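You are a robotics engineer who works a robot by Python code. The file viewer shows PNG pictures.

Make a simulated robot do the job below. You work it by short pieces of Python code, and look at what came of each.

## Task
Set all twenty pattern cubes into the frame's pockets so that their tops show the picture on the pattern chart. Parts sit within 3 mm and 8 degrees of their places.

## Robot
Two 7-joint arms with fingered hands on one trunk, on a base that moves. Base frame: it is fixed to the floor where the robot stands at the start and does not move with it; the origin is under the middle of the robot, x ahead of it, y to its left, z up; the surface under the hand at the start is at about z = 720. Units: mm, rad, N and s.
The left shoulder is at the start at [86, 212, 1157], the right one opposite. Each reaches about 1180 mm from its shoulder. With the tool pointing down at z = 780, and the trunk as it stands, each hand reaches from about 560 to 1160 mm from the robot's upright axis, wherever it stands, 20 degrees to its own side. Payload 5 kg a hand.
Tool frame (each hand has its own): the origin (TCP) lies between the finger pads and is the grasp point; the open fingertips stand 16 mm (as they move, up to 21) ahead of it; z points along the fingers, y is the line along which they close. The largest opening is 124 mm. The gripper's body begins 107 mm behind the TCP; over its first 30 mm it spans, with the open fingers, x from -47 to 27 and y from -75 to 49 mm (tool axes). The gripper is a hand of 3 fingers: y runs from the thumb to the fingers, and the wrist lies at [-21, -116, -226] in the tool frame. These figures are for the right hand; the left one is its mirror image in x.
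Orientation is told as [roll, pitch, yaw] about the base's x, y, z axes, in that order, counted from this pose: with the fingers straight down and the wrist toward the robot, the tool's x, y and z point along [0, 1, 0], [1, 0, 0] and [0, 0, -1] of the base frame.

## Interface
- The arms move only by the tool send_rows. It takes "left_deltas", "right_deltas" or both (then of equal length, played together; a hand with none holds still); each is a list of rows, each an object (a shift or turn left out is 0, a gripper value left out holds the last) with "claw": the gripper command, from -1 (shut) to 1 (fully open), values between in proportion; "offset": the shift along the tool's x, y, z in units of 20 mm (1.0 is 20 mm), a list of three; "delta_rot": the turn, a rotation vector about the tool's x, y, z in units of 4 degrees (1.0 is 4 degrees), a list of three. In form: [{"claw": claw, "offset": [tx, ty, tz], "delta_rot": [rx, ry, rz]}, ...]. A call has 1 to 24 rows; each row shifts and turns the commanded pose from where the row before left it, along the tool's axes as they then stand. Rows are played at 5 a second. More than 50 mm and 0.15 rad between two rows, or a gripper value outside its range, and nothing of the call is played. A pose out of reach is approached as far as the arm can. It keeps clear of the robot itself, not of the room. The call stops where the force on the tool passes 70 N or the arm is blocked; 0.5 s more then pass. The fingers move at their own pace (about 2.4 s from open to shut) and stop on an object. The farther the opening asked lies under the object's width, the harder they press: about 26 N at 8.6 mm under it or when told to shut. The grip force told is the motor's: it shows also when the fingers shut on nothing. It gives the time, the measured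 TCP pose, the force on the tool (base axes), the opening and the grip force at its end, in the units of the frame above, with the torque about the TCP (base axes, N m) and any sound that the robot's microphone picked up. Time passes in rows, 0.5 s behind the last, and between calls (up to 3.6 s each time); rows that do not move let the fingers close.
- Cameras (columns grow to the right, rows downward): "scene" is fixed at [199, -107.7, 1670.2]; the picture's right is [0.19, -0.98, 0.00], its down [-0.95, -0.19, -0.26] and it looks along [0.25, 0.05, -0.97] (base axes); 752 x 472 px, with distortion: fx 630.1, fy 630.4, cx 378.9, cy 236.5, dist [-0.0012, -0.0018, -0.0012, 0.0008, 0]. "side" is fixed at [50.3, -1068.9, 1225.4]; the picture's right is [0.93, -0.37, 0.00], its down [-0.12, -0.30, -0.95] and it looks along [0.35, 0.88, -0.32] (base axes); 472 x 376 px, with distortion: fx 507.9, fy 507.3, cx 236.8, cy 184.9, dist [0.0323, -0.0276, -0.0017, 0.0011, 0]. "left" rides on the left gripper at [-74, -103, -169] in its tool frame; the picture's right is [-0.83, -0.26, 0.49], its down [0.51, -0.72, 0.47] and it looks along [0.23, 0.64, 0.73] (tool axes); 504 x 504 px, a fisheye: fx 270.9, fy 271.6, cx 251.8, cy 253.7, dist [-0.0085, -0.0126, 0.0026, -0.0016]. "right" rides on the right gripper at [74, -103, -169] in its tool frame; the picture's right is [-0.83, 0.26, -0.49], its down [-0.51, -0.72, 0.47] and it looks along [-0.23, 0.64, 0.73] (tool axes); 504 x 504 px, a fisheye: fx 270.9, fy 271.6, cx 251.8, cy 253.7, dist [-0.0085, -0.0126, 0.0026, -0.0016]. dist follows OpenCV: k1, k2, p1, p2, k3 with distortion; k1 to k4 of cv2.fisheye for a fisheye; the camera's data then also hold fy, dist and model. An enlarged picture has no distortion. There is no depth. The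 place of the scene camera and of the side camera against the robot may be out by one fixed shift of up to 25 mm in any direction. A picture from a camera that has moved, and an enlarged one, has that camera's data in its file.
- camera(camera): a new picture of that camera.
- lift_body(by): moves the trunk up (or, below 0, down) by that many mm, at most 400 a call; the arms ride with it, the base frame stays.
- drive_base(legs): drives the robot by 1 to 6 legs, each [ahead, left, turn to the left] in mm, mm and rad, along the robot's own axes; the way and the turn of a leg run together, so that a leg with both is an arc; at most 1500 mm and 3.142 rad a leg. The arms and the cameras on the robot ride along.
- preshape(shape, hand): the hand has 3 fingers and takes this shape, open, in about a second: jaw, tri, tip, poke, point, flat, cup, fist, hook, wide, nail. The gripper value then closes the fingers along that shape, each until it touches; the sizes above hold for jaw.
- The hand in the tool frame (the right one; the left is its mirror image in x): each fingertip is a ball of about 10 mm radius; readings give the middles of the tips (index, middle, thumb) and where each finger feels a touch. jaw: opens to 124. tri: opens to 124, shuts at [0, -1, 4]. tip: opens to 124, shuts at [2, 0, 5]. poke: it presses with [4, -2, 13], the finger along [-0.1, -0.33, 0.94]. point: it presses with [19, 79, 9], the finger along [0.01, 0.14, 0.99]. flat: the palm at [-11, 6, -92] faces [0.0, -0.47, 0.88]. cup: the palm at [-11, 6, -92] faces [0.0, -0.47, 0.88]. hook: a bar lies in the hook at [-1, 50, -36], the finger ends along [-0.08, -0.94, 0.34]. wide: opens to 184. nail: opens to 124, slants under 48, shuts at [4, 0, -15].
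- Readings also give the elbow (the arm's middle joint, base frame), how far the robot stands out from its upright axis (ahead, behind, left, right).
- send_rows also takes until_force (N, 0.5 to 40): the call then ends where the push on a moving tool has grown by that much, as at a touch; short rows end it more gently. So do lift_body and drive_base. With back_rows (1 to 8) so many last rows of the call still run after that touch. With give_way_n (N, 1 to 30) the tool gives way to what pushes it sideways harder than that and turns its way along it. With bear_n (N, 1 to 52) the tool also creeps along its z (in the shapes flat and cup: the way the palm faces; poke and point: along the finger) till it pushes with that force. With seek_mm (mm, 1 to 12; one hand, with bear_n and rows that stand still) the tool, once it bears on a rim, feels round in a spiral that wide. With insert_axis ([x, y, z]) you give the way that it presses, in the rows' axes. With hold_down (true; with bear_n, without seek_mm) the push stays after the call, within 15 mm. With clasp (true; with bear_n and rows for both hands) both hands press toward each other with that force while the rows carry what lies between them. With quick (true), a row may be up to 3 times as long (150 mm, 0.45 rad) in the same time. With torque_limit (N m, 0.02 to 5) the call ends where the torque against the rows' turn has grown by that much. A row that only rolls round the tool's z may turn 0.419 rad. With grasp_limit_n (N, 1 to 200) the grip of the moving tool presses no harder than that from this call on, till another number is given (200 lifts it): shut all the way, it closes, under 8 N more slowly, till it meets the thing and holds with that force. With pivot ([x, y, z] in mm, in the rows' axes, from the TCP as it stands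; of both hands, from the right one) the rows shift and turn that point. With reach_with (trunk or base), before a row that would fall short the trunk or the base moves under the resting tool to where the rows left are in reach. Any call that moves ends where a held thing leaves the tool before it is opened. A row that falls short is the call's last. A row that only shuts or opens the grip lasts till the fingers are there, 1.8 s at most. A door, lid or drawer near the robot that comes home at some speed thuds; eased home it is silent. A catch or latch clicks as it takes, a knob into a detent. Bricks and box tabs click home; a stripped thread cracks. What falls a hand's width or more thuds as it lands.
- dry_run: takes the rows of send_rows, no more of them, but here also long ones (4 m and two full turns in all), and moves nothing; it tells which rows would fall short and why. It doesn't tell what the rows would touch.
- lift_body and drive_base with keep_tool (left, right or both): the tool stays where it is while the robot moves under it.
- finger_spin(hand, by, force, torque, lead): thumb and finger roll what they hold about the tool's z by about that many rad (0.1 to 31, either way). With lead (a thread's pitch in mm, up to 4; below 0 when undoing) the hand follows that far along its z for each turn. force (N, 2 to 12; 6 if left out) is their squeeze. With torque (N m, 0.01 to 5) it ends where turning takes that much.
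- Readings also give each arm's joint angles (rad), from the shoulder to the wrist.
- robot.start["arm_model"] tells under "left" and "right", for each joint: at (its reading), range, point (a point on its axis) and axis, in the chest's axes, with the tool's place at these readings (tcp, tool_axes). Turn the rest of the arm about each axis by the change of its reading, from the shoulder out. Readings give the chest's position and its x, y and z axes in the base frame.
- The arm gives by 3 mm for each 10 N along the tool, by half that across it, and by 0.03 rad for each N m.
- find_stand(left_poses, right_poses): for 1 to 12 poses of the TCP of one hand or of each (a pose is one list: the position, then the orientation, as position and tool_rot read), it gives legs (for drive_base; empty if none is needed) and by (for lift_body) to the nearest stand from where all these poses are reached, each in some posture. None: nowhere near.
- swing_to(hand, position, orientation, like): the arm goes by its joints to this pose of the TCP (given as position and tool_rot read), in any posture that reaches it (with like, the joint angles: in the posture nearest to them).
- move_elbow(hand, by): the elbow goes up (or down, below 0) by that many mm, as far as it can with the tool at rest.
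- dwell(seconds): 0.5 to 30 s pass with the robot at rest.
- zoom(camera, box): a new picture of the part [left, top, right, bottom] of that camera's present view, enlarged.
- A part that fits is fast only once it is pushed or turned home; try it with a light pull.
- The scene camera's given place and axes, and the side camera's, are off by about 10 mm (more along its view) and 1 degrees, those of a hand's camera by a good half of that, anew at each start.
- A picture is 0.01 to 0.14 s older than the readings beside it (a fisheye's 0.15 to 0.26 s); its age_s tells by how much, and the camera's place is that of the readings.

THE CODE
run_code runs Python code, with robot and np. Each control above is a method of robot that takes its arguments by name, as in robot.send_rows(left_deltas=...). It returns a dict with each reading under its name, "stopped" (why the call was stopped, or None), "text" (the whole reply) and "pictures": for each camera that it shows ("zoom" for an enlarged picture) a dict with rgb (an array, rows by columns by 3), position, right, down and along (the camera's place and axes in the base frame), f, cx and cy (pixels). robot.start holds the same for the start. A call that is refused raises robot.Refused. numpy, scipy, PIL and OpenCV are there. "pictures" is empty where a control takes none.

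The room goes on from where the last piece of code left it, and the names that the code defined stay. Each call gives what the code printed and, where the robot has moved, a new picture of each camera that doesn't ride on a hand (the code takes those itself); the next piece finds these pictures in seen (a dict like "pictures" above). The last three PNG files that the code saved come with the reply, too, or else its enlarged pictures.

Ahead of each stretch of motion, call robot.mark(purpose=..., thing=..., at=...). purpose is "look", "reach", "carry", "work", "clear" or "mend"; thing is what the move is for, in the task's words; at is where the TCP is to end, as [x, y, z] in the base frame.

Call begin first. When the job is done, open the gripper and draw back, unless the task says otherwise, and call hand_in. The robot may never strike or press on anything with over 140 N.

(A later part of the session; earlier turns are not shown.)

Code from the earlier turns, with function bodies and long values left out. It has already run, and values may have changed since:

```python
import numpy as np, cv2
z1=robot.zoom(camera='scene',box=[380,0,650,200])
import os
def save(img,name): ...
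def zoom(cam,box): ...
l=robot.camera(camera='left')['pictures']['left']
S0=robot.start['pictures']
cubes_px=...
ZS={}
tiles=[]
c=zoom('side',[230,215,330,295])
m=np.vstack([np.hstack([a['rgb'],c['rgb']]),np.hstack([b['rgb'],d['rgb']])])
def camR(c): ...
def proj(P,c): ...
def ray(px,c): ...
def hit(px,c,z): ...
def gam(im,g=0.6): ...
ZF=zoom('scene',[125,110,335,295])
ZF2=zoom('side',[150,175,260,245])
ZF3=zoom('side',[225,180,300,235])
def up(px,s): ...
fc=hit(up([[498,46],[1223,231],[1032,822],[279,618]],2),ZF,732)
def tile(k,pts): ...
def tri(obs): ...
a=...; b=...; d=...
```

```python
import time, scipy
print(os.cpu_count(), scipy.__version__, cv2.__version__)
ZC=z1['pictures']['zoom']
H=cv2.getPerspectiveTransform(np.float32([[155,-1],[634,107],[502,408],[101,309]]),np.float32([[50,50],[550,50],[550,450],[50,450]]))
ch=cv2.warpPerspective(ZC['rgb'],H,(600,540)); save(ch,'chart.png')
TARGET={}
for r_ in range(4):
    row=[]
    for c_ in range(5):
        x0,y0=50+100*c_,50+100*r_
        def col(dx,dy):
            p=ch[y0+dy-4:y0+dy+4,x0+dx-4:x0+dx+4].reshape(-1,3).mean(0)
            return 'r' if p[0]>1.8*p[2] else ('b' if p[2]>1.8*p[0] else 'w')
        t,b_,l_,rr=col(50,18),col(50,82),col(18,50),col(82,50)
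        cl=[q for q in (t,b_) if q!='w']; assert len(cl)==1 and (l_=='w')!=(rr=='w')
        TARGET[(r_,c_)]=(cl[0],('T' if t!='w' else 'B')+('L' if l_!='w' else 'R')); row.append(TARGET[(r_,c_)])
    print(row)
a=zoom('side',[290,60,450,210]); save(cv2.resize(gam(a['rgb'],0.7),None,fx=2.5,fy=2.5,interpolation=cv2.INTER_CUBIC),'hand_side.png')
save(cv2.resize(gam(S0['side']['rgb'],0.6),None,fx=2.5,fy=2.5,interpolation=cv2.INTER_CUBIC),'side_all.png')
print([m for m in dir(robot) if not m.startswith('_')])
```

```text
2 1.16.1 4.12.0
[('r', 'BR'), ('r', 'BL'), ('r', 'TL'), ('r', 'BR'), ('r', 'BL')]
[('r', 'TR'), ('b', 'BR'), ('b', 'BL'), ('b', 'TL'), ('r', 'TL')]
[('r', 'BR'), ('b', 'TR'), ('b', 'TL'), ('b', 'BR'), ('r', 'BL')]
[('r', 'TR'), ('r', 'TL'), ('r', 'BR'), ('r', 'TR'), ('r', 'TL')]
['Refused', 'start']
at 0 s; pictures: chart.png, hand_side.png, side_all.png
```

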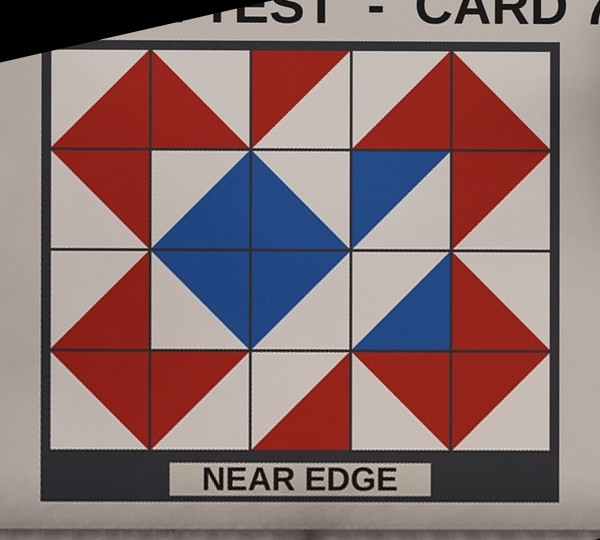

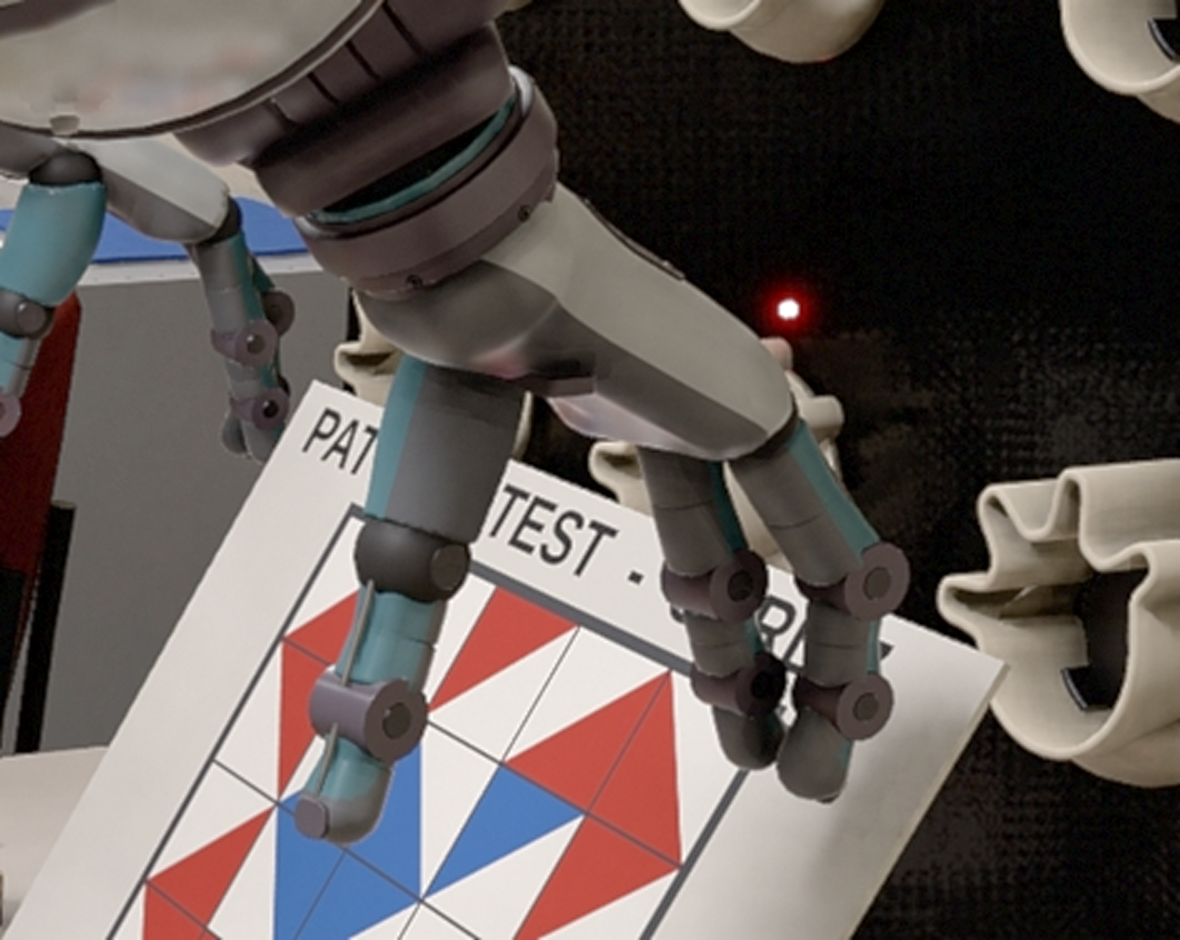

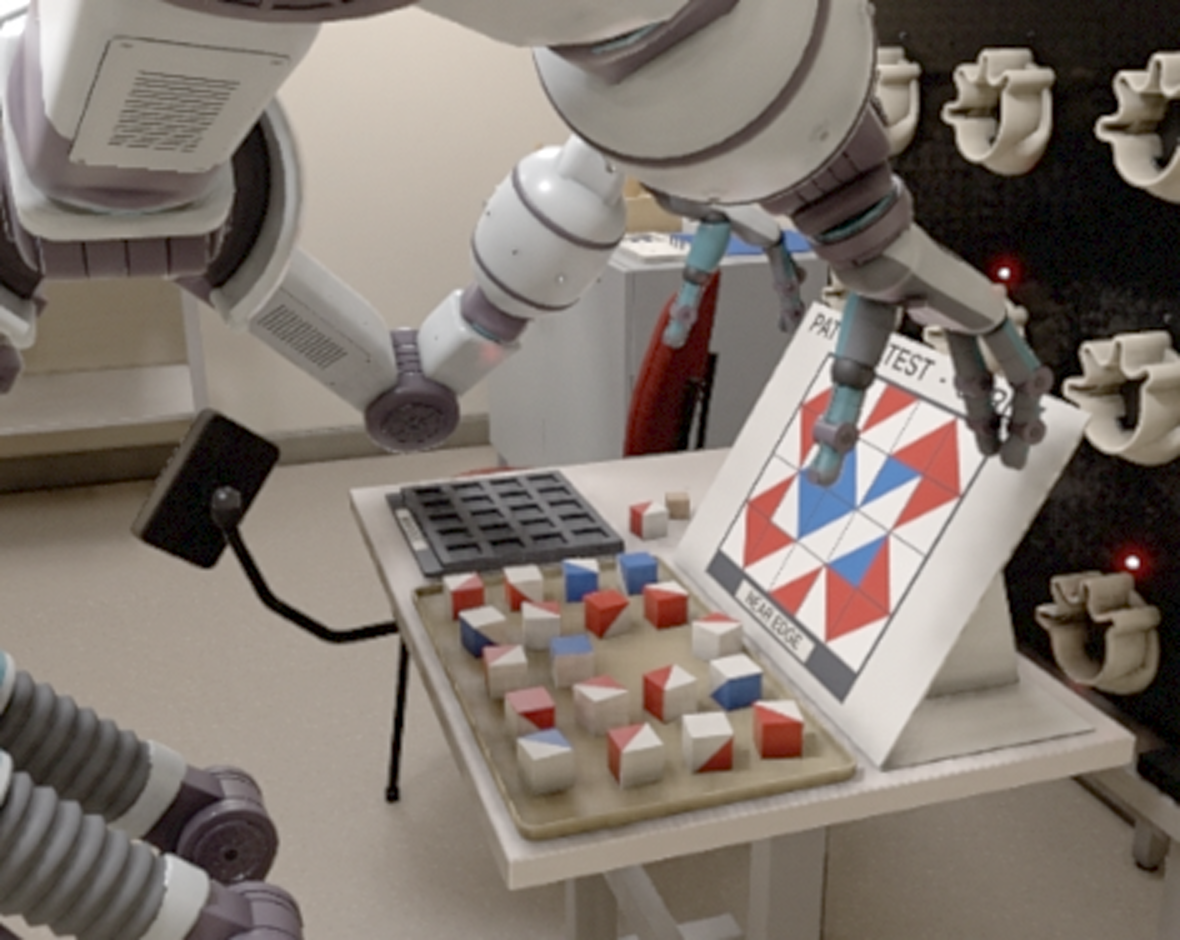

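```python
a=zoom('scene',[220,270,345,350]); save(gam(a['rgb'],0.5),'t1.png'); Za=a
b=zoom('side',[40,150,200,330]); save(cv2.resize(gam(b['rgb'],0.55),None,fx=2.5,fy=2.5,interpolation=cv2.INTER_CUBIC),'t2.png'); Zb=b
print(tri([([280,314],S0['scene']),([158,252],S0['side'])]))
for y in (0,50,100,200,400):
    for px in ([83,164],[111,180],[83,227],[53,212]):
        d=ray(px,S0['side'])[0]; t=(y-S0['side']['position'][1])/d[1]; print(y,(S0['side']['position']+d*t).round(0),end=' ')
    print()
save(cv2.resize(gam(S0['scene']['rgb'],0.6),None,fx=2,fy=2,interpolation=cv2.INTER_CUBIC),'scene_all.png')
```

```text
(array([302.074,  75.93 , 655.821]), [np.float64(2.6), np.float64(2.6)])
0 [135.   0. 925.] 0 [189.   0. 883.] 0 [122.   0. 784.] 0 [ 65.   0. 827.] 
50 [139.  50. 911.] 50 [196.  50. 867.] 50 [125.  50. 763.] 50 [ 66.  50. 809.] 
100 [143. 100. 897.] 100 [202. 100. 851.] 100 [128. 100. 742.] 100 [ 66. 100. 790.] 
200 [151. 200. 869.] 200 [215. 200. 819.] 200 [135. 200. 701.] 200 [ 68. 200. 753.] 
400 [167. 400. 812.] 400 [241. 400. 755.] 400 [148. 400. 618.] 400 [ 71. 400. 678.]
at 0 s; pictures: t1.png, t2.png, scene_all.png
```

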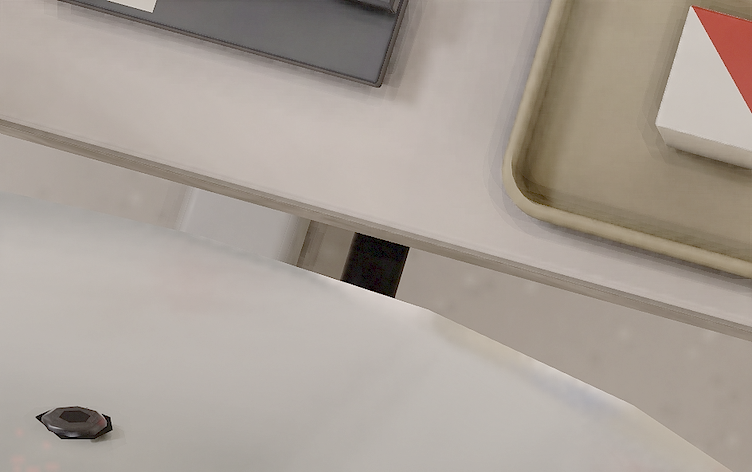

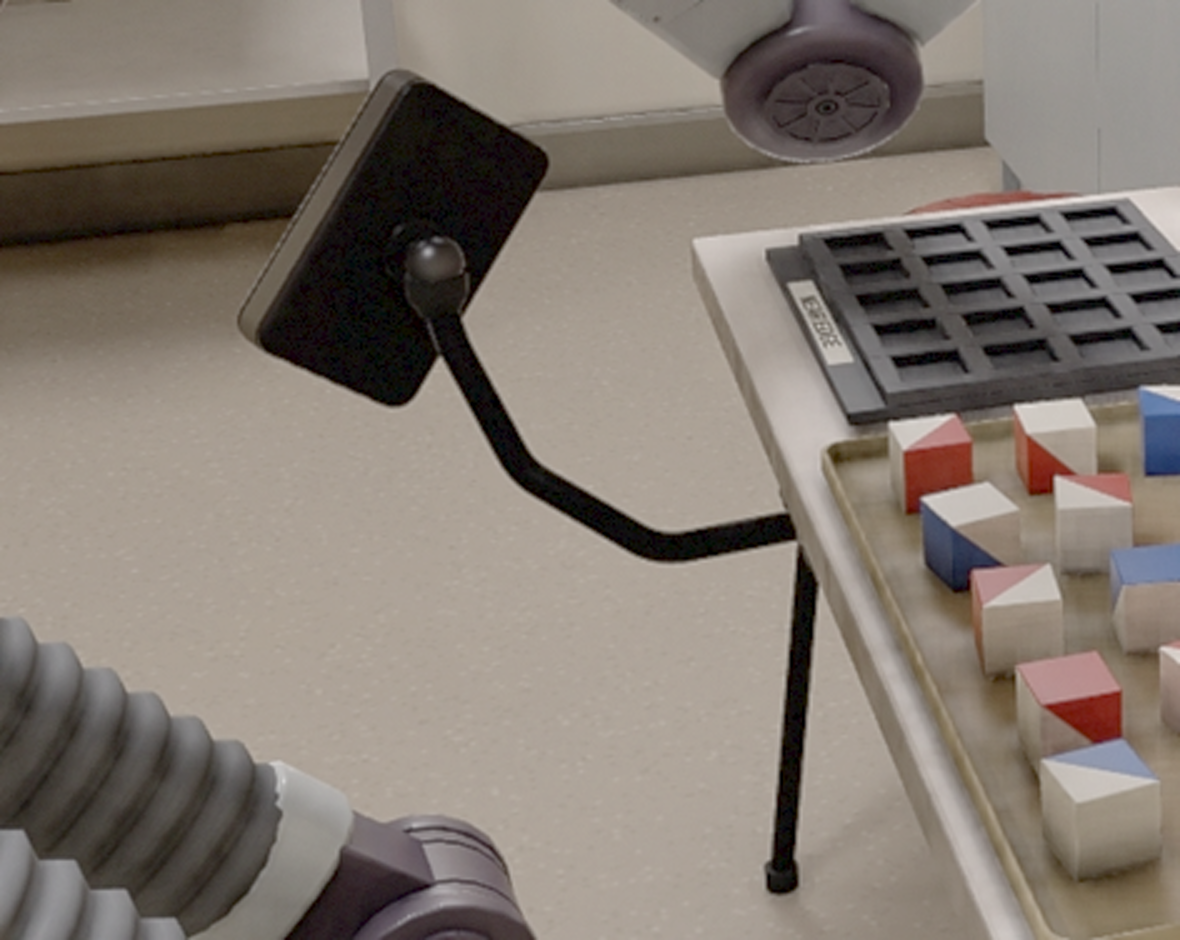

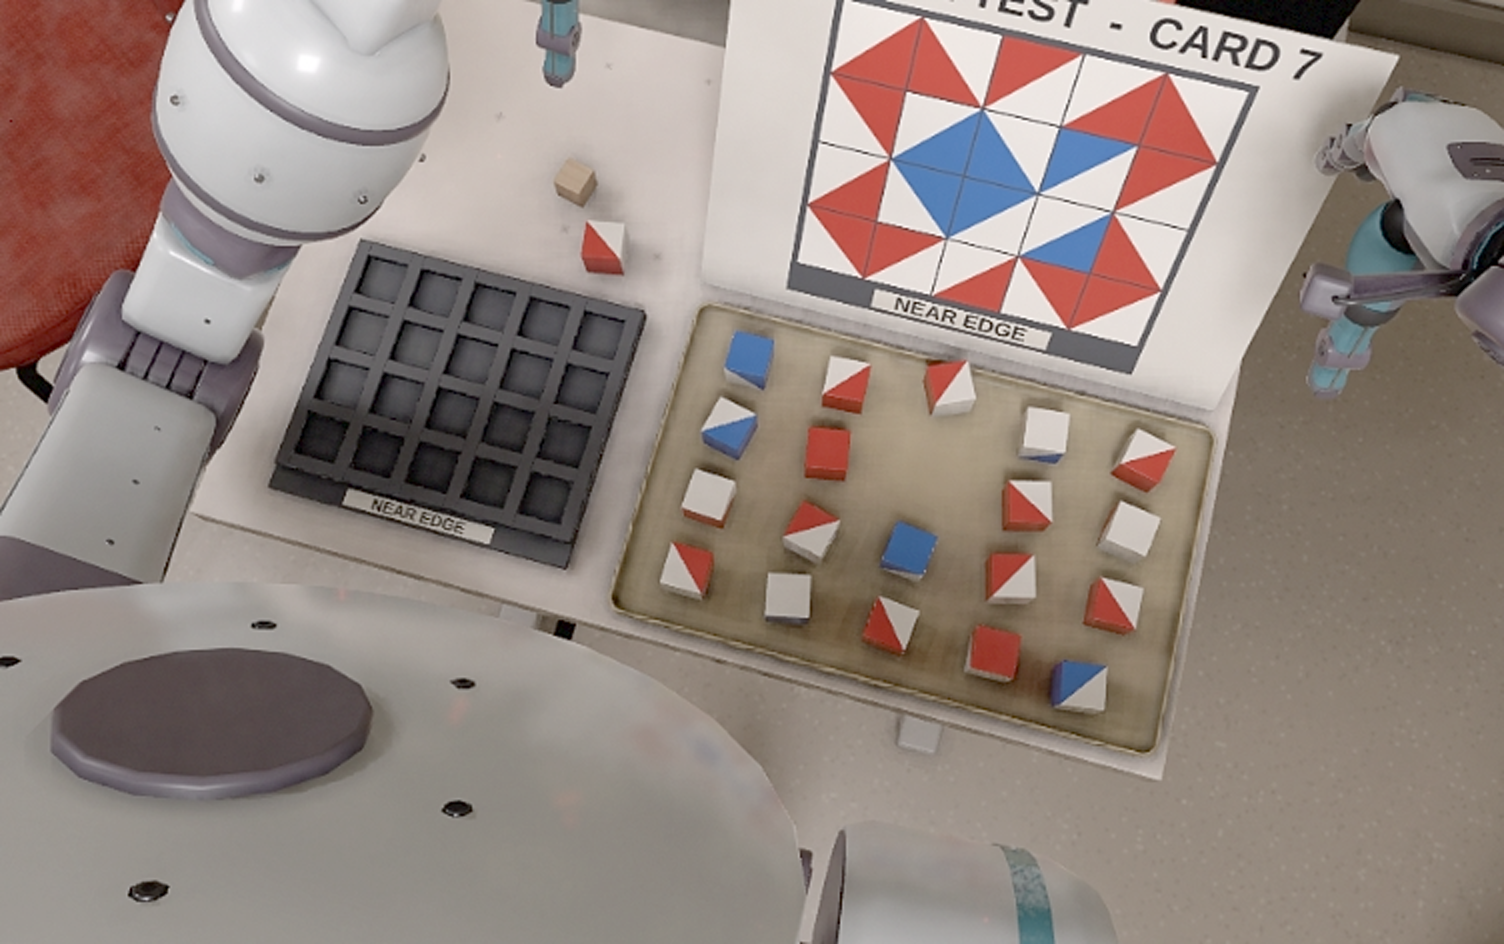

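```python
from scipy.spatial.transform import Rotation as Rot
from scipy.optimize import least_squares
AM=robot.start['arm_model']
R0=np.array([[0,1,0],[1,0,0],[0,0,-1.]]).T   # columns: tool axes
def rpy2R(rpy): return Rot.from_euler('xyz',rpy).as_matrix()@R0
def R2rpy(R): return Rot.from_matrix(R@R0.T).as_euler('xyz')
def rotm(a,t):
    K=np.array([[0,-a[2],a[1]],[a[2],0,-a[0]],[-a[1],a[0],0]]); return np.eye(3)+np.sin(t)*K+(1-np.cos(t))*K@K
AMn={h:dict(at=np.array(m['at']),rng=np.array(m['range']),pt=np.array(m['point']),ax=np.array(m['axis'])/np.linalg.norm(m['axis'],axis=1,keepdims=True),tcp=np.array(m['tcp']),R=Rot.from_matrix(np.array(m['tool_axes']).T).as_matrix()) for h,m in AM.items()}
def fk(h,q,cp,cR):
    m=AMn[h]; R=cR.copy(); t=np.array(cp,float); pts=[];axs=[]
    for i in range(7):
        p=R@m['pt'][i]+t; pts.append(p); axs.append(R@m['ax'][i])
        Q=rotm(m['ax'][i],q[i]-m['at'][i]); R=R@Q; t=p-R@m['pt'][i]
    return R@m['tcp']+t,R@m['R'],np.array(pts),np.array(axs)
cp0=np.array(robot.start['chest position']); cR0=np.array(robot.start['chest axes']).T
for h in ('left','right'):
    p,R,pts,_=fk(h,robot.start[h+'_joint angles'],cp0,cR0); print(p,R2rpy(R)); print(pts.round(0))
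def ik(h,P,Rt,q0,cp,cR,it=60):
    m=AMn[h]; q=np.array(q0,float); lo,hi=m['rng'].T; mid=(lo+hi)/2; hw=(hi-lo)/2
    for k in range(it):
        p,R,pts,axs=fk(h,q,cp,cR)
        e=np.r_[(P-p)/300,Rot.from_matrix(Rt@R.T).as_rotvec()]
        J=np.vstack([np.cross(axs,p-pts).T/300,axs.T])
        Ji=J.T@np.linalg.inv(J@J.T+1e-3*np.eye(6))
        n=np.linalg.norm(e); 
        if n>0.3: e=e*0.3/n
        u=(q-mid)/hw; g=-0.25*u**7*(k<it-8)
        q=np.clip(q+Ji@e+(np.eye(7)-Ji@J)@g,lo,hi)
    p,R,pts,axs=fk(h,q,cp,cR)
    err=np.linalg.norm(P-p)+300*np.linalg.norm(Rot.from_matrix(Rt@R.T).as_rotvec())
    return q,err,np.min(np.minimum(q-lo,hi-q)),pts
def Ry_(a): return rotm([0,1,0],a)
def Rz_(a): return rotm([0,0,1],a)
def toolR(yaw,lean=0,pitch=0):
    # lean>0: the wrist leans toward the tool's +x (the camera side of the right hand)
    return Rz_(np.radians(yaw))@R0@Ry_(-np.radians(lean))@rotm([1,0,0],np.radians(pitch))
print(toolR(0,45)[:,2])
qR=np.array(robot.start['right_joint angles'])
for back,left in ((0,0),(250,0),(350,0),(350,150)):
    cp=cp0+[-back,left,0]; print('stand',back,left)
    for P in ([345,-320,740],[525,-340,740],[355,-25,740],[530,-40,740],[395,95,750],[405,278,750],[543,268,750]):
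        s=''
        for yaw,lean in ((-90,0),(-45,0),(0,0),(45,0),(90,0),(135,0),(180,0),(0,45),(0,-45),(90,45),(90,-45)):
            q,err,mg,pts=ik('right',np.array(P,float),toolR(yaw,lean),qR,cp,cR0)
            s+=(' %5.2f/%4d'%(mg,pts[3][2]) if err<3 else '     --    ')
        print(P,s)
```

```text
[709.851 120.205 939.539] [-0.     0.001  0.   ]
[[  86.  128. 1156.]
 [  86.  212. 1156.]
 [ 174.  264. 1056.]
 [ 406.  373.  837.]
 [ 489.  301.  934.]
 [ 594.  142. 1165.]
 [ 627.  142. 1121.]]
[ 578.151 -383.019  966.114] [ 0.    -0.002  0.001]
[[  86. -128. 1156.]
 [  86. -212. 1156.]
 [  87. -347. 1205.]
 [ 124. -663. 1315.]
 [ 249. -597. 1280.]
 [ 462. -405. 1191.]
 [ 495. -404. 1148.]]
[ 0.    -0.707 -0.707]
stand 0 0
[345, -320, 740]      --         --         --         --      0.12/1207  0.21/1094  0.18/1071     --      0.15/1211     --      0.51/1019
[525, -340, 740]   0.04/1207  0.10/1215  0.12/1196  0.29/1209  0.50/ 973  0.45/1028  0.30/1101  0.12/1207  0.41/1199  0.24/1177  0.21/1151
[355, -25, 740]      --         --         --         --      0.00/1187  0.08/1172     --         --         --         --      0.11/1121
[530, -40, 740]      --         --      0.02/1150  0.16/1198     --      0.07/1164     --         --      0.11/1119  0.08/1164  0.05/1100
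[395, 95, 750]      --         --         --         --         --         --         --         --         --         --         --    
[405, 278, 750]      --         --         --         --         --         --         --         --         --         --         --    
[543, 268, 750]      --         --         --         --         --         --         --         --         --         --         --    
stand 250 0
[345, -320, 740]   0.12/1212  0.25/1221  0.25/1237  0.42/1278  0.44/1192  0.36/1193  0.25/1201  0.15/1202  0.51/1039  0.34/1167  0.13/1128
[525, -340, 740]   0.09/1195  0.24/1216  0.34/1237  0.16/1293  0.19/1150  0.12/1135  0.00/1139  0.11/1184  0.34/1223  0.39/1188     --    
[355, -25, 740]      --         --      0.00/1155  0.12/1193     --      0.00/1145     --         --      0.09/1117  0.13/1170     --    
[530, -40, 740]      --         --         --      0.03/1175     --         --         --         --      0.07/1110  0.08/1172     --    
[395, 95, 750]      --         --         --         --         --         --         --         --      0.04/1095     --         --    
[405, 278, 750]      --         --         --         --         --         --         --         --         --         --         --    
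[543, 268, 750]      --         --         --         --         --         --         --         --         --         --         --    
stand 350 0
[345, -320, 740]   0.15/1207  0.29/1221  0.41/1243  0.19/1323  0.29/1174  0.24/1167  0.12/1172  0.13/1193  0.46/1231  0.40/1174  0.00/1082
[525, -340, 740]      --      0.12/1191  0.22/1213  0.22/1159  0.05/1105     --         --      0.03/1156     --      0.31/1191     --    
[355, -25, 740]      --         --         --      0.07/1184  0.00/1193     --         --         --      0.08/1113  0.10/1172     --    
[530, -40, 740]      --         --         --         --         --         --         --         --      0.07/1112     --         --    
[395, 95, 750]      --         --         --         --         --         --         --         --      0.01/1096     --         --    
[405, 278, 750]      --         --         --         --         --         --         --         --         --         --         --    
[543, 268, 750]      --         --         --         --         --         --         --         --         --         --         --    
stand 350 150
[345, -320, 740]   0.33/1230  0.48/1237  0.59/1243  0.48/1186  0.28/1166  0.25/1165  0.18/1115  0.33/1228  0.97/ 902  0.63/1230     --    
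[525, -340, 740]   0.09/1176  0.24/1210  0.31/1220  0.13/1133     --         --         --      0.17/1187     --      0.32/1201     --    
[355, -25, 740]      --      0.07/1182  0.21/1213  0.26/1232  0.25/1172  0.10/1150     --         --      0.10/1124  0.34/1208     --    
[530, -40, 740]      --         --      0.07/1182     --         --         --         --         --      0.13/1178  0.21/1160     --    
[395, 95, 750]      --         --      0.01/1173  0.09/1193  0.01/1190     --         --         --      0.10/1121  0.13/1187     --    
[405, 278, 750]      --         --         --         --         --         --         --         --         --         --         --    
[543, 268, 750]      --         --         --         --         --         --         --         --         --         --         --
at 0 s; pictures: none, as the robot has not moved
```

```python
def rotv(a,t):  # a (3,), t (N,)
    K=np.array([[0,-a[2],a[1]],[a[2],0,-a[0]],[-a[1],a[0],0]]); t=np.asarray(t)[...,None,None]
    return np.eye(3)+np.sin(t)*K+(1-np.cos(t))*(K@K)
def wrap(a): return (a+np.pi)%(2*np.pi)-np.pi
def sub1(a,u,v):
    return np.arctan2(np.einsum('...i,i->...',np.cross(u,v),a),np.einsum('...i,...i->...',u,v)-(u@a)*(v@a))
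def decomp(Rm,a1,a2,a3):
    # Rm = R(a1,t1)R(a2,t2)R(a3,t3); returns (2,N,3)
    v=Rm@a3; c=v@a1
    k0=(a1@a2)*(a2@a3); A=a1@a3-k0; B=a1@np.cross(a2,a3); r=np.hypot(A,B); ph=np.arctan2(B,A)
    dl=np.arccos(np.clip((c-k0)/r,-1,1)); out=[]
    for s in (1,-1):
        t2=ph+s*dl; R2=rotv(a2,t2); t1=sub1(a1,R2@a3,v)
        R3=np.swapaxes(rotv(a1,t1)@R2,-1,-2)@Rm; w=np.cross(a3,a2); w/=np.linalg.norm(w)
        t3=sub1(a3,np.broadcast_to(w,v.shape),R3@w); out.append(np.stack([t1,t2,t3],-1))
    return np.array(out)
SW=np.radians(np.arange(0,360,4.))
def allik(h,P,Rt,cp,cR):
    m=AMn[h]; S=m['pt'][1]; E=m['pt'][3]; W=m['pt'][5]; ax=m['ax']
    Rc=cR.T@Rt; Pc=cR.T@(P-cp); D=Rc@m['R'].T; Wt=Pc+D@(W-m['tcp'])
    d=np.linalg.norm(Wt-S); q4=np.linspace(*m['rng'][3],200)
    dd=np.linalg.norm(E-S+rotv(ax[3],q4-m['at'][3])@(W-E),axis=1)
    i0=np.argmax(dd)
    if d>dd.max() or d<dd[-1]: return np.zeros((0,7)),np.zeros((0,3)),np.zeros(0)
    t4=np.interp(-d,-dd[i0:],q4[i0:])-m['at'][3]; R4=rotm(ax[3],t4)
    u=E-S+R4@(W-E); u/=np.linalg.norm(u); v=(Wt-S)/d
    cr=np.cross(u,v); Ra=rotm(cr/np.linalg.norm(cr),np.arctan2(np.linalg.norm(cr),u@v))
    Rs=rotv(v,SW)@Ra
    sh=decomp(Rs,*ax[:3]); Rw=np.swapaxes(Rs@R4,-1,-2)@D; wr=decomp(Rw,*ax[4:])
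    Q=np.concatenate([np.concatenate([sh[i],np.full((len(SW),1),t4),wr[j]],1) for i in (0,1) for j in (0,1)])+m['at']
    lo,hi=m['rng'].T; mid=(lo+hi)/2; Q=wrap(Q-mid)+mid
    El=np.tile((Rs@(E-S)+S)@cR.T+cp,(4,1)); mg=np.min(np.minimum(Q-lo,hi-Q),1)
    k=mg>0
    return Q[k],El[k],mg[k]
for h in ('left','right'):
    Q,El,mg=allik(h,np.array(robot.start[h+'_position']),toolR(0),cp0,cR0)
    for i in range(0,len(Q),5): print(h,Q[i].round(2),El[i].round(0),mg[i].round(2),fk(h,Q[i],cp0,cR0)[0].round(0))
PTS=([345,-320,740],[525,-340,740],[355,-25,740],[530,-40,740],[395,95,750],[405,278,750],[543,268,750])
for back,left in ((150,100),(300,100),(300,300),(400,300)):
    cp=cp0+[-back,left,0]; print('stand',back,left)
    for P in PTS:
        s=''
        for yaw,lean in ((-90,0),(-45,0),(0,0),(45,0),(90,0),(135,0),(180,0),(0,45),(0,-45),(90,45),(90,-45)):
            Q,El,mg=allik('right',np.array(P,float),toolR(yaw,lean),cp,cR0)
            k=(Q[:,1]<1.57)&(Q[:,5]<0)&(El[:,2]>980)
            if k.any(): i=np.argmax(mg*k); s+=' %5.2f/%4d'%(mg[i],El[i,2])
            else: s+='     --    '
        print(P,s)
```

```text
left [-1.12  2.29  1.73  2.12 -2.21  1.47 -1.88] [ 425.  549. 1122.] 0.03 [710. 120. 940.]
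left [-0.68  2.32  1.21  2.12 -2.1   1.2  -1.7 ] [ 422.  540. 1254.] 0.25 [710. 120. 939.]
left [-0.35  2.48  0.79  2.12 -2.04  0.93 -1.53] [ 412.  487. 1376.] 0.09 [710. 120. 939.]
left [-0.94  2.28  1.52  2.12  0.98 -1.36  1.33] [ 425.  551. 1175.] 0.21 [710. 120. 939.]
left [-0.53  2.37  1.03  2.12  1.07 -1.09  1.51] [ 419.  524. 1305.] 0.2 [710. 121. 939.]
left [-0.25  2.57  0.66  2.12  1.12 -0.81  1.68] [ 407.  454. 1418.] 0.0 [710. 121. 939.]
left [ 1.42  0.58 -0.66  2.12 -2.53  1.86 -2.29] [416. 454. 906.] 0.14 [710. 120. 939.]
left [ 1.7   0.77 -1.03  2.12 -2.33  1.66 -2.04] [ 423.  524. 1019.] 0.35 [710. 120. 939.]
left [ 2.11  0.86 -1.52  2.12 -2.19  1.42 -1.84] [ 425.  551. 1149.] 0.39 [710. 120. 939.]
left [ 2.54  0.8  -2.03  2.12 -2.09  1.15 -1.67] [ 420.  533. 1280.] 0.39 [710. 120. 939.]
left [ 2.85  0.62 -2.42  2.12 -2.03  0.87 -1.49] [ 410.  471. 1397.] 0.12 [710. 120. 939.]
left [ 1.31  0.43 -0.49  2.12  0.46 -1.96  0.68] [409. 395. 852.] 0.05 [710. 120. 939.]
left [ 1.52  0.66 -0.79  2.12  0.69 -1.79  0.96] [420. 486. 948.] 0.22 [710. 121. 939.]
left [ 1.85  0.82 -1.21  2.12  0.87 -1.57  1.18] [ 425.  540. 1069.] 0.39 [710. 121. 939.]
left [ 2.29  0.85 -1.73  2.12  1.   -1.31  1.37] [ 424.  549. 1202.] 0.39 [710. 121. 939.]
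left [ 2.68  0.74 -2.2   2.12  1.08 -1.04  1.54] [ 417.  513. 1329.] 0.29 [710. 121. 939.]
left [ 2.93  0.53 -2.54  2.12  1.12 -0.76  1.72] [ 404.  436. 1437.] 0.02 [710. 121. 939.]
right [ 0.56  1.92 -0.07  2.35 -1.94  0.85 -2.12] [ 124. -663. 1316.] 0.17 [ 578. -383.  968.]
right [ 0.48  1.61  0.17  2.35 -1.97  1.16 -2.26] [ 123. -690. 1177.] 0.17 [ 578. -383.  968.]
right [ 0.46  2.29 -0.18  2.35 -2.01  0.48 -1.86] [ 153. -577. 1460.] 0.17 [ 578. -383.  968.]
right [ 0.54  1.98 -0.09  2.35 -1.94  0.79 -2.08] [ 126. -652. 1342.] 0.17 [ 578. -383.  968.]
right [ 0.57  1.67  0.04  2.35  1.18 -1.09  0.91] [ 122. -688. 1205.] 0.17 [ 578. -383.  968.]
right [ 0.45  2.35 -0.2   2.35  1.09 -0.42  1.35] [ 161. -558. 1480.] 0.17 [ 578. -383.  968.]
right [ 0.53  2.04 -0.11  2.35  1.2  -0.72  1.09] [ 130. -640. 1368.] 0.17 [ 578. -383.  968.]
right [ 0.75  1.36  0.02  2.35 -2.03  1.4  -2.38] [ 139. -680. 1065.] 0.17 [ 578. -383.  968.]
right [ 0.81  1.05  0.13  2.35 -2.13  1.69 -2.54] [ 178. -629.  938.] 0.17 [ 578. -383.  968.]
right [ 0.9   0.74  0.22  2.35 -2.29  1.95 -2.74] [ 232. -542.  840.] 0.05 [ 578. -383.  968.]
right [ 0.75  1.42 -0.    2.35  1.13 -1.34  0.79] [ 134. -685. 1092.] 0.17 [ 578. -383.  968.]
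right [ 0.8   1.11  0.11  2.35  1.04 -1.63  0.64] [ 169. -642.  961.] 0.17 [ 578. -383.  968.]
right [ 0.88  0.81  0.2   2.35  0.89 -1.9   0.44] [ 220. -562.  857.] 0.1 [ 578. -383.  968.]
stand 150 100
[345, -320, 740]   0.21/1150  0.09/1138  0.15/1131  0.35/1103  0.55/1138  0.59/1129  0.36/1149  0.07/1096  0.50/1085  0.32/1111  0.44/1115
[525, -340, 740]   0.38/1164  0.50/1128  0.54/1133  0.76/1126  0.77/1074  0.50/1137  0.26/1156  0.46/1106  0.80/ 995  0.66/1059  0.20/1090
[355, -25, 740]   0.07/1286  0.12/1091  0.02/1101  0.11/1131  0.31/1141  0.49/1137  0.57/1130  0.15/1220  0.15/1080  0.03/1079  0.66/ 990
[530, -40, 740]   0.12/1105  0.45/1173  0.40/1133  0.52/1140  0.76/1093  0.68/1089  0.46/1158  0.29/1179  0.52/1084  0.39/1101  0.46/1026
[395, 95, 750]   0.03/1167  0.25/1156  0.18/1106  0.22/1126  0.41/1138  0.63/1115  0.59/1133  0.24/1240  0.19/1055  0.11/1059  0.64/ 993
[405, 278, 750]   0.00/1103  0.26/1158  0.47/1177  0.44/1115  0.60/1128  0.69/1004  0.49/1071  0.10/1159  0.33/1023  0.32/1040  0.62/ 990
[543, 268, 750]   0.11/1233  0.37/1164  0.61/1104  0.73/1086  0.76/1032  0.59/1043  0.35/1100  0.19/1127  0.61/1033  0.58/1075  0.51/1006
stand 300 100
[345, -320, 740]   0.36/1167  0.41/1153  0.45/1136  0.66/1130  0.80/1057  0.55/1145  0.34/1165  0.38/1104  0.76/1019  0.57/1107  0.28/1096
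[525, -340, 740]   0.48/1157  0.75/1094  0.93/1075  1.11/1036  0.65/1062  0.29/1107  0.26/1118  0.67/1097  0.70/ 989  0.87/ 988     --    
[355, -25, 740]   0.06/1103  0.43/1170  0.35/1130  0.46/1140  0.69/1115  0.73/1089  0.50/1162  0.27/1195  0.45/1083  0.33/1097  0.50/1012
[530, -40, 740]   0.39/1181  0.57/1147  0.80/1089  0.95/1050  0.90/1036  0.51/1097  0.26/1129  0.44/1136  0.91/1035  0.77/1076     --    
[395, 95, 750]   0.09/1296  0.45/1195  0.51/1132  0.58/1139  0.81/1074  0.72/1075  0.47/1155  0.31/1196  0.52/1075  0.43/1091  0.51/1004
[405, 278, 750]   0.12/1203  0.36/1145  0.60/1083  0.76/1022  0.73/1033  0.55/1045  0.32/1087  0.17/1109  0.65/1034  0.62/1077  0.46/1008
[543, 268, 750]   0.09/1048  0.35/1062  0.57/1020  0.66/1040  0.56/1048     --         --      0.18/1004  0.83/ 990  0.76/ 990     --    
stand 300 300
[345, -320, 740]   0.50/1146  0.64/1133  0.77/1130  0.98/1038  0.62/1097  0.36/1154  0.43/1163  0.54/1124  0.58/ 994  0.67/ 995     --    
[525, -340, 740]   0.62/1127  0.99/1089  1.20/1068  0.77/1049     --         --         --      0.96/1060  0.47/1001  0.60/ 984     --    
[355, -25, 740]   0.27/1160  0.39/1143  0.38/1153  0.56/1129  0.81/1077  0.62/1130  0.39/1165  0.33/1135  0.63/1080  0.46/1125  0.35/1069
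[530, -40, 740]   0.43/1157  0.68/1113  0.85/1095  1.07/1053  0.74/1051  0.39/1113  0.26/1132  0.57/1112  0.88/ 987  0.91/1023     --    
[395, 95, 750]   0.20/1138  0.48/1165  0.42/1148  0.57/1128  0.82/1101  0.65/1115  0.41/1181  0.32/1175  0.58/1098  0.44/1117  0.39/1045
[405, 278, 750]   0.10/1284  0.44/1196  0.52/1134  0.60/1140  0.84/1075  0.69/1075  0.45/1169  0.32/1197  0.54/1077  0.45/1094  0.50/1018
[543, 268, 750]   0.38/1173  0.55/1148  0.87/1073  1.00/1036  0.89/1043  0.51/1089  0.19/1106  0.42/1150  0.91/1017  0.80/1056     --    
stand 400 300
[345, -320, 740]   0.53/1148  0.89/1099  1.00/1096  0.95/1036  0.52/1087  0.21/1102  0.36/1120  0.78/1089  0.63/ 980  0.66/ 992     --    
[525, -340, 740]   0.61/1081  0.94/1075  0.78/1090     --         --         --         --      1.05/1035     --      0.38/1020     --    
[355, -25, 740]   0.39/1171  0.60/1117  0.63/1122  0.83/1097  0.83/1053  0.52/1125  0.29/1152  0.46/1136  0.87/1007  0.69/1091  0.10/1045
[530, -40, 740]   0.48/1126  0.77/1102  1.12/1035  1.02/1051  0.30/1065     --         --      0.69/1083  0.72/ 989  0.92/ 988     --    
[395, 95, 750]   0.36/1187  0.56/1140  0.69/1122  0.85/1079  0.88/1041  0.53/1113  0.31/1156  0.43/1153  0.84/1068  0.69/1090     --    
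[405, 278, 750]   0.30/1198  0.51/1170  0.78/1071  0.88/1075  0.94/1040  0.57/1085  0.32/1142  0.39/1155  0.80/1036  0.70/1077     --    
[543, 268, 750]   0.31/1088  0.60/1103  0.81/1041  0.84/1059  0.58/1075     --         --      0.48/1050  1.00/1002  0.98/1021     --
at 0 s; pictures: none, as the robot has not moved
```

```python
from scipy.ndimage import map_coordinates, gaussian_filter
for a,b in (([703,283],[676,557]),([1213,410],[884,765]),([1398,56],[1088,415]),([790,288],[706,569]),([1132,373],[846,702]),([1258,87],[1003,450]),([195,514],[350,488]),([1163,778],[509,860])):
    print(tri([(up(a,2),S0['scene']),(up(b,2.5),S0['side'])]))
# cube frames: columns u,v,w ; coloured half u+v>0 ; w = split face normal
def dirv(a): return np.array([np.cos(np.radians(a)),np.sin(np.radians(a)),0])
ez=np.array([0,0,1.])
TH=dict(B=-135,C=65,E=-150,F=-151,H=145,K=28,M=55,N=132,O=-49,Q=125,S=49,T=142)
FL=dict(A=(1,-93),D=(-1,-88),G=(1,186),I=(-1,-13),J=(-1,173),L=(1,80),P=(-1,187.5),R=(1,-3))
COL={k:('b' if k in 'ADFLPS' else 'r') for k in cubes_px}
topc=dict(A=(125,116),B=(383,119),C=(651,120),D=(908,129),E=(1180,128),F=(131,380),G=(386,386),H=(652,387),I=(909,391),J=(1168,384),K=(132,644),L=(393,644),M=(650,648),N=(918,647),O=(1172,642),P=(127,907),Q=(389,907),R=(658,909),S=(917,912),T=(1164,890))
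CU={}
for k in cubes_px:
    c=hit(tile(k,[topc[k]]),ZS[k],752)[0]
    if k in TH: u,v=dirv(TH[k]-45),dirv(TH[k]+45)
    else: u,v=ez*FL[k][0],dirv(FL[k][1])
    CU[k]=dict(p=c-[0,0,15.5],R=np.array([u,v,np.cross(u,v)]).T)
    print(k,CU[k]['p'].round(1),end='; ')
# start pictures of the left hand camera, enlarged
L0=[]
for P in ([600,95,740],[530,-37,740],[530,130,732],[535,240,732]):
    px=proj(P,l)[0]; print(px)
    u,v=px; u=np.clip(u,50,454); v=np.clip(v,50,454)
    L0.append(zoom('left',[int(u-50),int(v-50),int(u+50),int(v+50)]))
print({a:(b if a!='rgb' else b.shape) for a,b in L0[0].items()})
save(np.vstack([np.hstack([gam(L0[0]['rgb']),gam(L0[1]['rgb'])]),np.hstack([gam(L0[2]['rgb']),gam(L0[3]['rgb'])])]),'t1.png')
d=robot.dry_run(left_deltas=[dict(offset=[0,-5,5])]); print(d)
```

```text
(array([588.563,  17.215, 715.915]), [np.float64(6.7), np.float64(6.7)])
(array([ 557.695, -398.988,  720.012]), [np.float64(7.2), np.float64(7.2)])
(array([ 705.097, -404.178,  976.49 ]), [np.float64(12.1), np.float64(12.1)])
(array([588.915, -53.385, 731.81 ]), [np.float64(8.8), np.float64(8.8)])
(array([ 570.003, -329.322,  733.299]), [np.float64(8.0), np.float64(8.0)])
(array([ 695.984, -335.21 ,  931.459]), [np.float64(14.1), np.float64(14.1)])
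(array([324.613, 369.199, 707.902]), [np.float64(7.0), np.float64(7.0)])
(array([ 269.857, -395.765,  712.436]), [np.float64(6.4), np.float64(6.4)])
A [529.7 -36.5 736.5]; B [ 524.  -113.9  736.5]; C [ 535.9 -193.4  736.5]; D [ 512.5 -270.   736.5]; E [ 507.1 -348.4  736.5]; F [471.8 -32.4 736.5]; G [ 465.9 -109.6  736.5]; H [ 454.7 -265.3  736.5]; I [ 448.3 -342.   736.5]; J [414.  -28.  736.5]; K [ 403.2 -108.8  736.5]; L [ 402.2 -183.2  736.5]; M [ 396.5 -261.1  736.5]; N [ 390.8 -339.2  736.5]; O [356.3 -24.2 736.5]; P [ 350.3 -100.8  736.5]; Q [ 344.4 -178.3  736.5]; R [ 338.4 -256.6  736.5]; S [ 327.  -322.1  736.5]; T [601.4  95.9 736.5]; [364.973 415.312]
[474.796 408.273]
[357.875 468.946]
[282.787 486.959]
{'position': array([ 607.4,   45.9, 1108.7]), 'right': array([-0.262, -0.83 , -0.493]), 'down': array([-0.722,  0.507, -0.47 ]), 'along': array([ 0.64 ,  0.233, -0.732]), 'f': 633.3, 'cx': -129.2, 'cy': -281.4, 'age_s': 0.205, 'rgb': (504, 504, 3)}
{'stopped': None, 'text': 'every row is in reach\nleft fingertips at the last pose, as now bent (base frame): [[681.0, 111.0, 836.0], [681.0, 136.0, 835.0], [538.0, 120.0, 839.0]]', 'every row is in reach': '', 'left fingertips at the last pose, as now bent (base frame)': [[681.0, 111.0, 836.0], [681.0, 136.0, 835.0], [538.0, 120.0, 839.0]], 'pictures': {}}
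at 0 s; pictures: scene, side, t1.png
```

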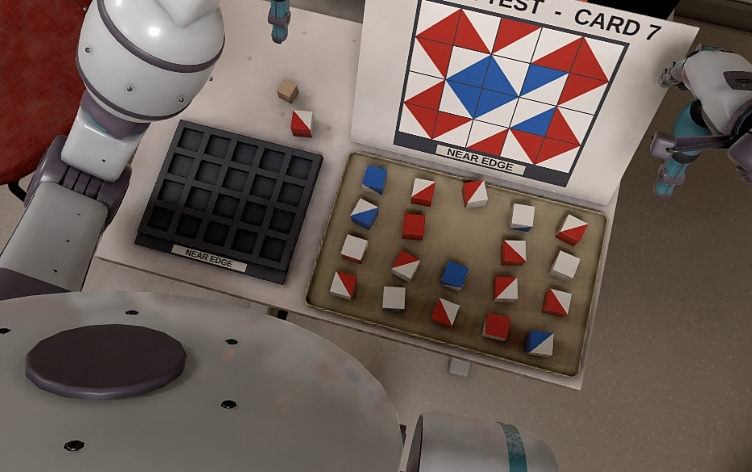

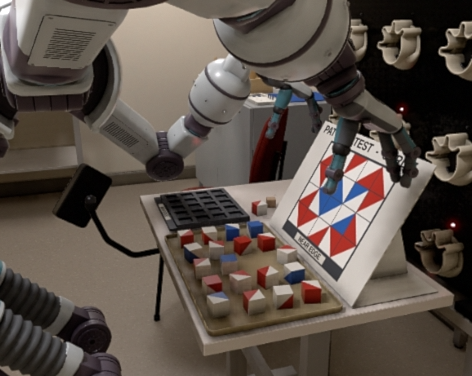

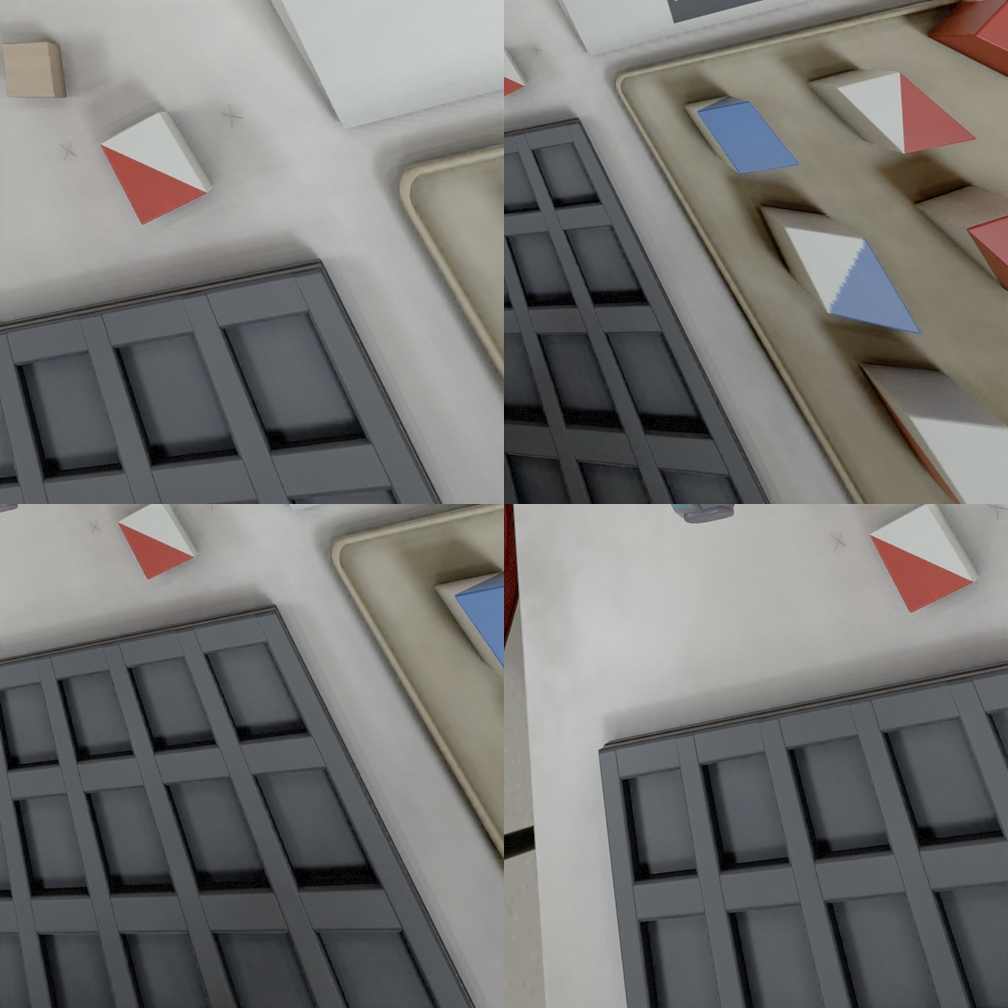

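```python
def best(P,yaw,lean,cp,cR=cR0,zmin=1000):
    Q,El,mg=allik('left',np.array(P,float),toolR(yaw,lean),cp,cR)
    k=(Q[:,1]<1.57)&(Q[:,5]<0)&(El[:,2]>zmin)
    if not k.any(): return -1,None,None
    i=np.argmax(mg*k); return mg[i],Q[i],El[i]
PTS=([335,-320,745],[510,-345,745],[355,-25,745],[530,-40,745],[392,95,750],[405,278,750],[530,85,750],[543,268,750])
OP=((25,0),(0,0),(-45,0),(-90,0),(-120,0),(0,45),(0,-45),(-90,45),(-90,-45))
for back,left in ((270,0),(220,-100),(270,-100),(320,-100),(270,-170)):
    cp=cp0+[-back,left,0]; print('stand',back,left,OP)
    for P in PTS:
        s=''
        for yaw,lean in OP:
            m_,q,e=best(P,yaw,lean,cp); s+=' %5.2f/%4d'%(m_,e[2]) if m_>0 else '     --    '
        print('%18s'%P,s)
```

```text
stand 270 0 ((25, 0), (0, 0), (-45, 0), (-90, 0), (-120, 0), (0, 45), (0, -45), (-90, 45), (-90, -45))
  [335, -320, 745]   0.21/1042  0.33/1008  0.49/1019  0.51/1006  0.43/1009  0.51/1009     --      0.34/1011  0.50/1000
  [510, -345, 745]   0.11/1018  0.23/1019  0.36/1027  0.29/1035  0.02/1054  0.53/1015     --         --      0.44/1009
   [355, -25, 745]   0.45/1181  0.38/1018  0.43/1005  0.64/1012  0.81/1013  0.37/1016  0.29/1216  0.52/1013  0.30/1021
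   [530, -40, 745]   0.60/1124  0.78/1068  0.91/1014  0.86/1040  0.72/1055  0.81/1017  0.38/1151     --      0.72/1005
    [392, 95, 750]   0.40/1081  0.37/1013  0.47/1024  0.70/1007  0.83/1071  0.44/1020  0.29/1205  0.51/1012  0.33/1000
   [405, 278, 750]   0.38/1005  0.39/1012  0.56/1023  0.81/1007  0.69/1108  0.61/1005  0.31/1172  0.37/1069  0.45/1008
    [530, 85, 750]   0.65/1124  0.73/1019  0.85/1008  0.96/1036  0.68/1068  0.79/1016  0.39/1167     --      0.67/1002
   [543, 268, 750]   0.75/1099  0.75/1016  0.94/1008  0.83/1053  0.57/1094  0.95/1000  0.49/1139     --      0.78/1005
stand 220 -100 ((25, 0), (0, 0), (-45, 0), (-90, 0), (-120, 0), (0, 45), (0, -45), (-90, 45), (-90, -45))
  [335, -320, 745]   0.32/1146  0.45/1110  0.50/1003  0.66/1011  0.66/1012  0.39/1018  0.05/1130  0.53/1007  0.39/1006
  [510, -345, 745]   0.36/1055  0.48/1004  0.61/1013  0.58/1021  0.45/1038  0.76/1008  0.09/1007     --      0.66/1019
   [355, -25, 745]   0.23/1045  0.19/1002  0.26/1016  0.47/1021  0.62/1020  0.26/1016  0.24/1217  0.59/1005  0.15/1016
   [530, -40, 745]   0.59/1142  0.61/1010  0.71/1021  0.97/1028  0.77/1064  0.66/1010  0.34/1166  0.39/1028  0.55/1017
    [392, 95, 750]   0.24/1017  0.23/1025  0.36/1011  0.59/1015  0.73/1060  0.39/1019  0.23/1201  0.51/1039  0.25/1022
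   [405, 278, 750]   0.31/1019  0.35/1002  0.55/1012  0.79/1039  0.68/1120  0.64/1003  0.31/1100  0.35/1095  0.46/1005
    [530, 85, 750]   0.58/1069  0.57/1003  0.71/1014  0.94/1042  0.69/1078  0.70/1010  0.36/1174  0.30/1047  0.56/1015
   [543, 268, 750]   0.64/1019  0.67/1003  0.89/1017  0.78/1062  0.55/1119  0.82/1015  0.49/1115     --      0.75/1019
stand 270 -100 ((25, 0), (0, 0), (-45, 0), (-90, 0), (-120, 0), (0, 45), (0, -45), (-90, 45), (-90, -45))
  [335, -320, 745]   0.34/1123  0.49/1088  0.61/1007  0.72/1015  0.63/1016  0.48/1002  0.07/1109  0.50/1008  0.47/1012
  [510, -345, 745]   0.34/1005  0.45/1008  0.57/1017  0.51/1040  0.36/1042  0.73/1009  0.05/1000     --      0.65/1001
   [355, -25, 745]   0.34/1074  0.30/1005  0.38/1018  0.60/1000  0.76/1023  0.36/1015  0.25/1217  0.57/1006  0.26/1017
   [530, -40, 745]   0.63/1117  0.75/1013  0.86/1003  0.97/1031  0.70/1063  0.79/1010  0.40/1158     --      0.68/1018
    [392, 95, 750]   0.35/1019  0.34/1001  0.48/1012  0.72/1018  0.77/1081  0.50/1015  0.28/1181  0.44/1037  0.36/1019
   [405, 278, 750]   0.43/1019  0.46/1001  0.66/1013  0.83/1061  0.63/1115  0.74/1020  0.40/1144  0.28/1091  0.56/1001
    [530, 85, 750]   0.71/1113  0.70/1006  0.86/1018  0.90/1045  0.64/1091  0.84/1009  0.42/1148     --      0.69/1015
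   [543, 268, 750]   0.78/1044  0.81/1006  1.04/1002  0.74/1063  0.49/1108  0.75/1014  0.56/1111     --      0.88/1018
stand 320 -100 ((25, 0), (0, 0), (-45, 0), (-90, 0), (-120, 0), (0, 45), (0, -45), (-90, 45), (-90, -45))
  [335, -320, 745]   0.38/1122  0.52/1066  0.69/1010  0.69/1018  0.59/1019  0.59/1007  0.10/1105  0.48/1009  0.57/1017
  [510, -345, 745]   0.30/1025  0.42/1012  0.52/1037  0.43/1043  0.17/1056  0.69/1011     --         --      0.62/1003
   [355, -25, 745]   0.45/1100  0.41/1008  0.51/1019  0.74/1003  0.83/1066  0.48/1014  0.30/1196  0.50/1008  0.37/1018
   [530, -40, 745]   0.69/1113  0.88/1058  1.02/1008  0.91/1035  0.64/1073  0.94/1010  0.44/1132     --      0.82/1019
    [392, 95, 750]   0.48/1021  0.47/1002  0.61/1014  0.87/1021  0.72/1080  0.61/1013  0.34/1179  0.37/1045  0.47/1017
   [405, 278, 750]   0.55/1020  0.59/1003  0.79/1016  0.80/1062  0.58/1110  0.83/1017  0.46/1119  0.15/1074  0.67/1021
    [530, 85, 750]   0.74/1110  0.85/1010  1.02/1003  0.85/1048  0.56/1084  0.99/1009  0.48/1140     --      0.83/1016
   [543, 268, 750]   0.91/1086  0.96/1011  1.14/1043  0.68/1064  0.38/1098  0.66/1014  0.63/1106     --      0.94/1000
stand 270 -170 ((25, 0), (0, 0), (-45, 0), (-90, 0), (-120, 0), (0, 45), (0, -45), (-90, 45), (-90, -45))
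  [335, -320, 745]   0.45/1181  0.52/1099  0.51/1014  0.69/1021  0.77/1022  0.41/1013  0.16/1166  0.49/1015  0.38/1022
  [510, -345, 745]   0.47/1084  0.60/1013  0.71/1022  0.65/1029  0.51/1045  0.82/1019  0.20/1058     --      0.79/1009
   [355, -25, 745]   0.29/1008  0.27/1015  0.38/1002  0.61/1008  0.76/1052  0.39/1006  0.23/1189  0.52/1014  0.26/1008
   [530, -40, 745]   0.66/1104  0.71/1020  0.85/1010  0.94/1037  0.66/1069  0.81/1020  0.41/1154     --      0.68/1005
    [392, 95, 750]   0.35/1003  0.36/1010  0.52/1021  0.77/1004  0.71/1088  0.56/1004  0.31/1171  0.39/1057  0.41/1007
   [405, 278, 750]   0.49/1004  0.54/1012  0.76/1002  0.76/1069  0.59/1136  0.75/1010  0.45/1040  0.19/1097  0.67/1012
    [530, 85, 750]   0.71/1076  0.71/1014  0.89/1005  0.85/1052  0.60/1095  0.90/1018  0.46/1139     --      0.73/1003
   [543, 268, 750]   0.84/1030  0.88/1016  1.09/1049  0.66/1069  0.42/1112  0.65/1006  0.64/1098     --      0.82/1009
at 0 s; pictures: none, as the robot has not moved
```

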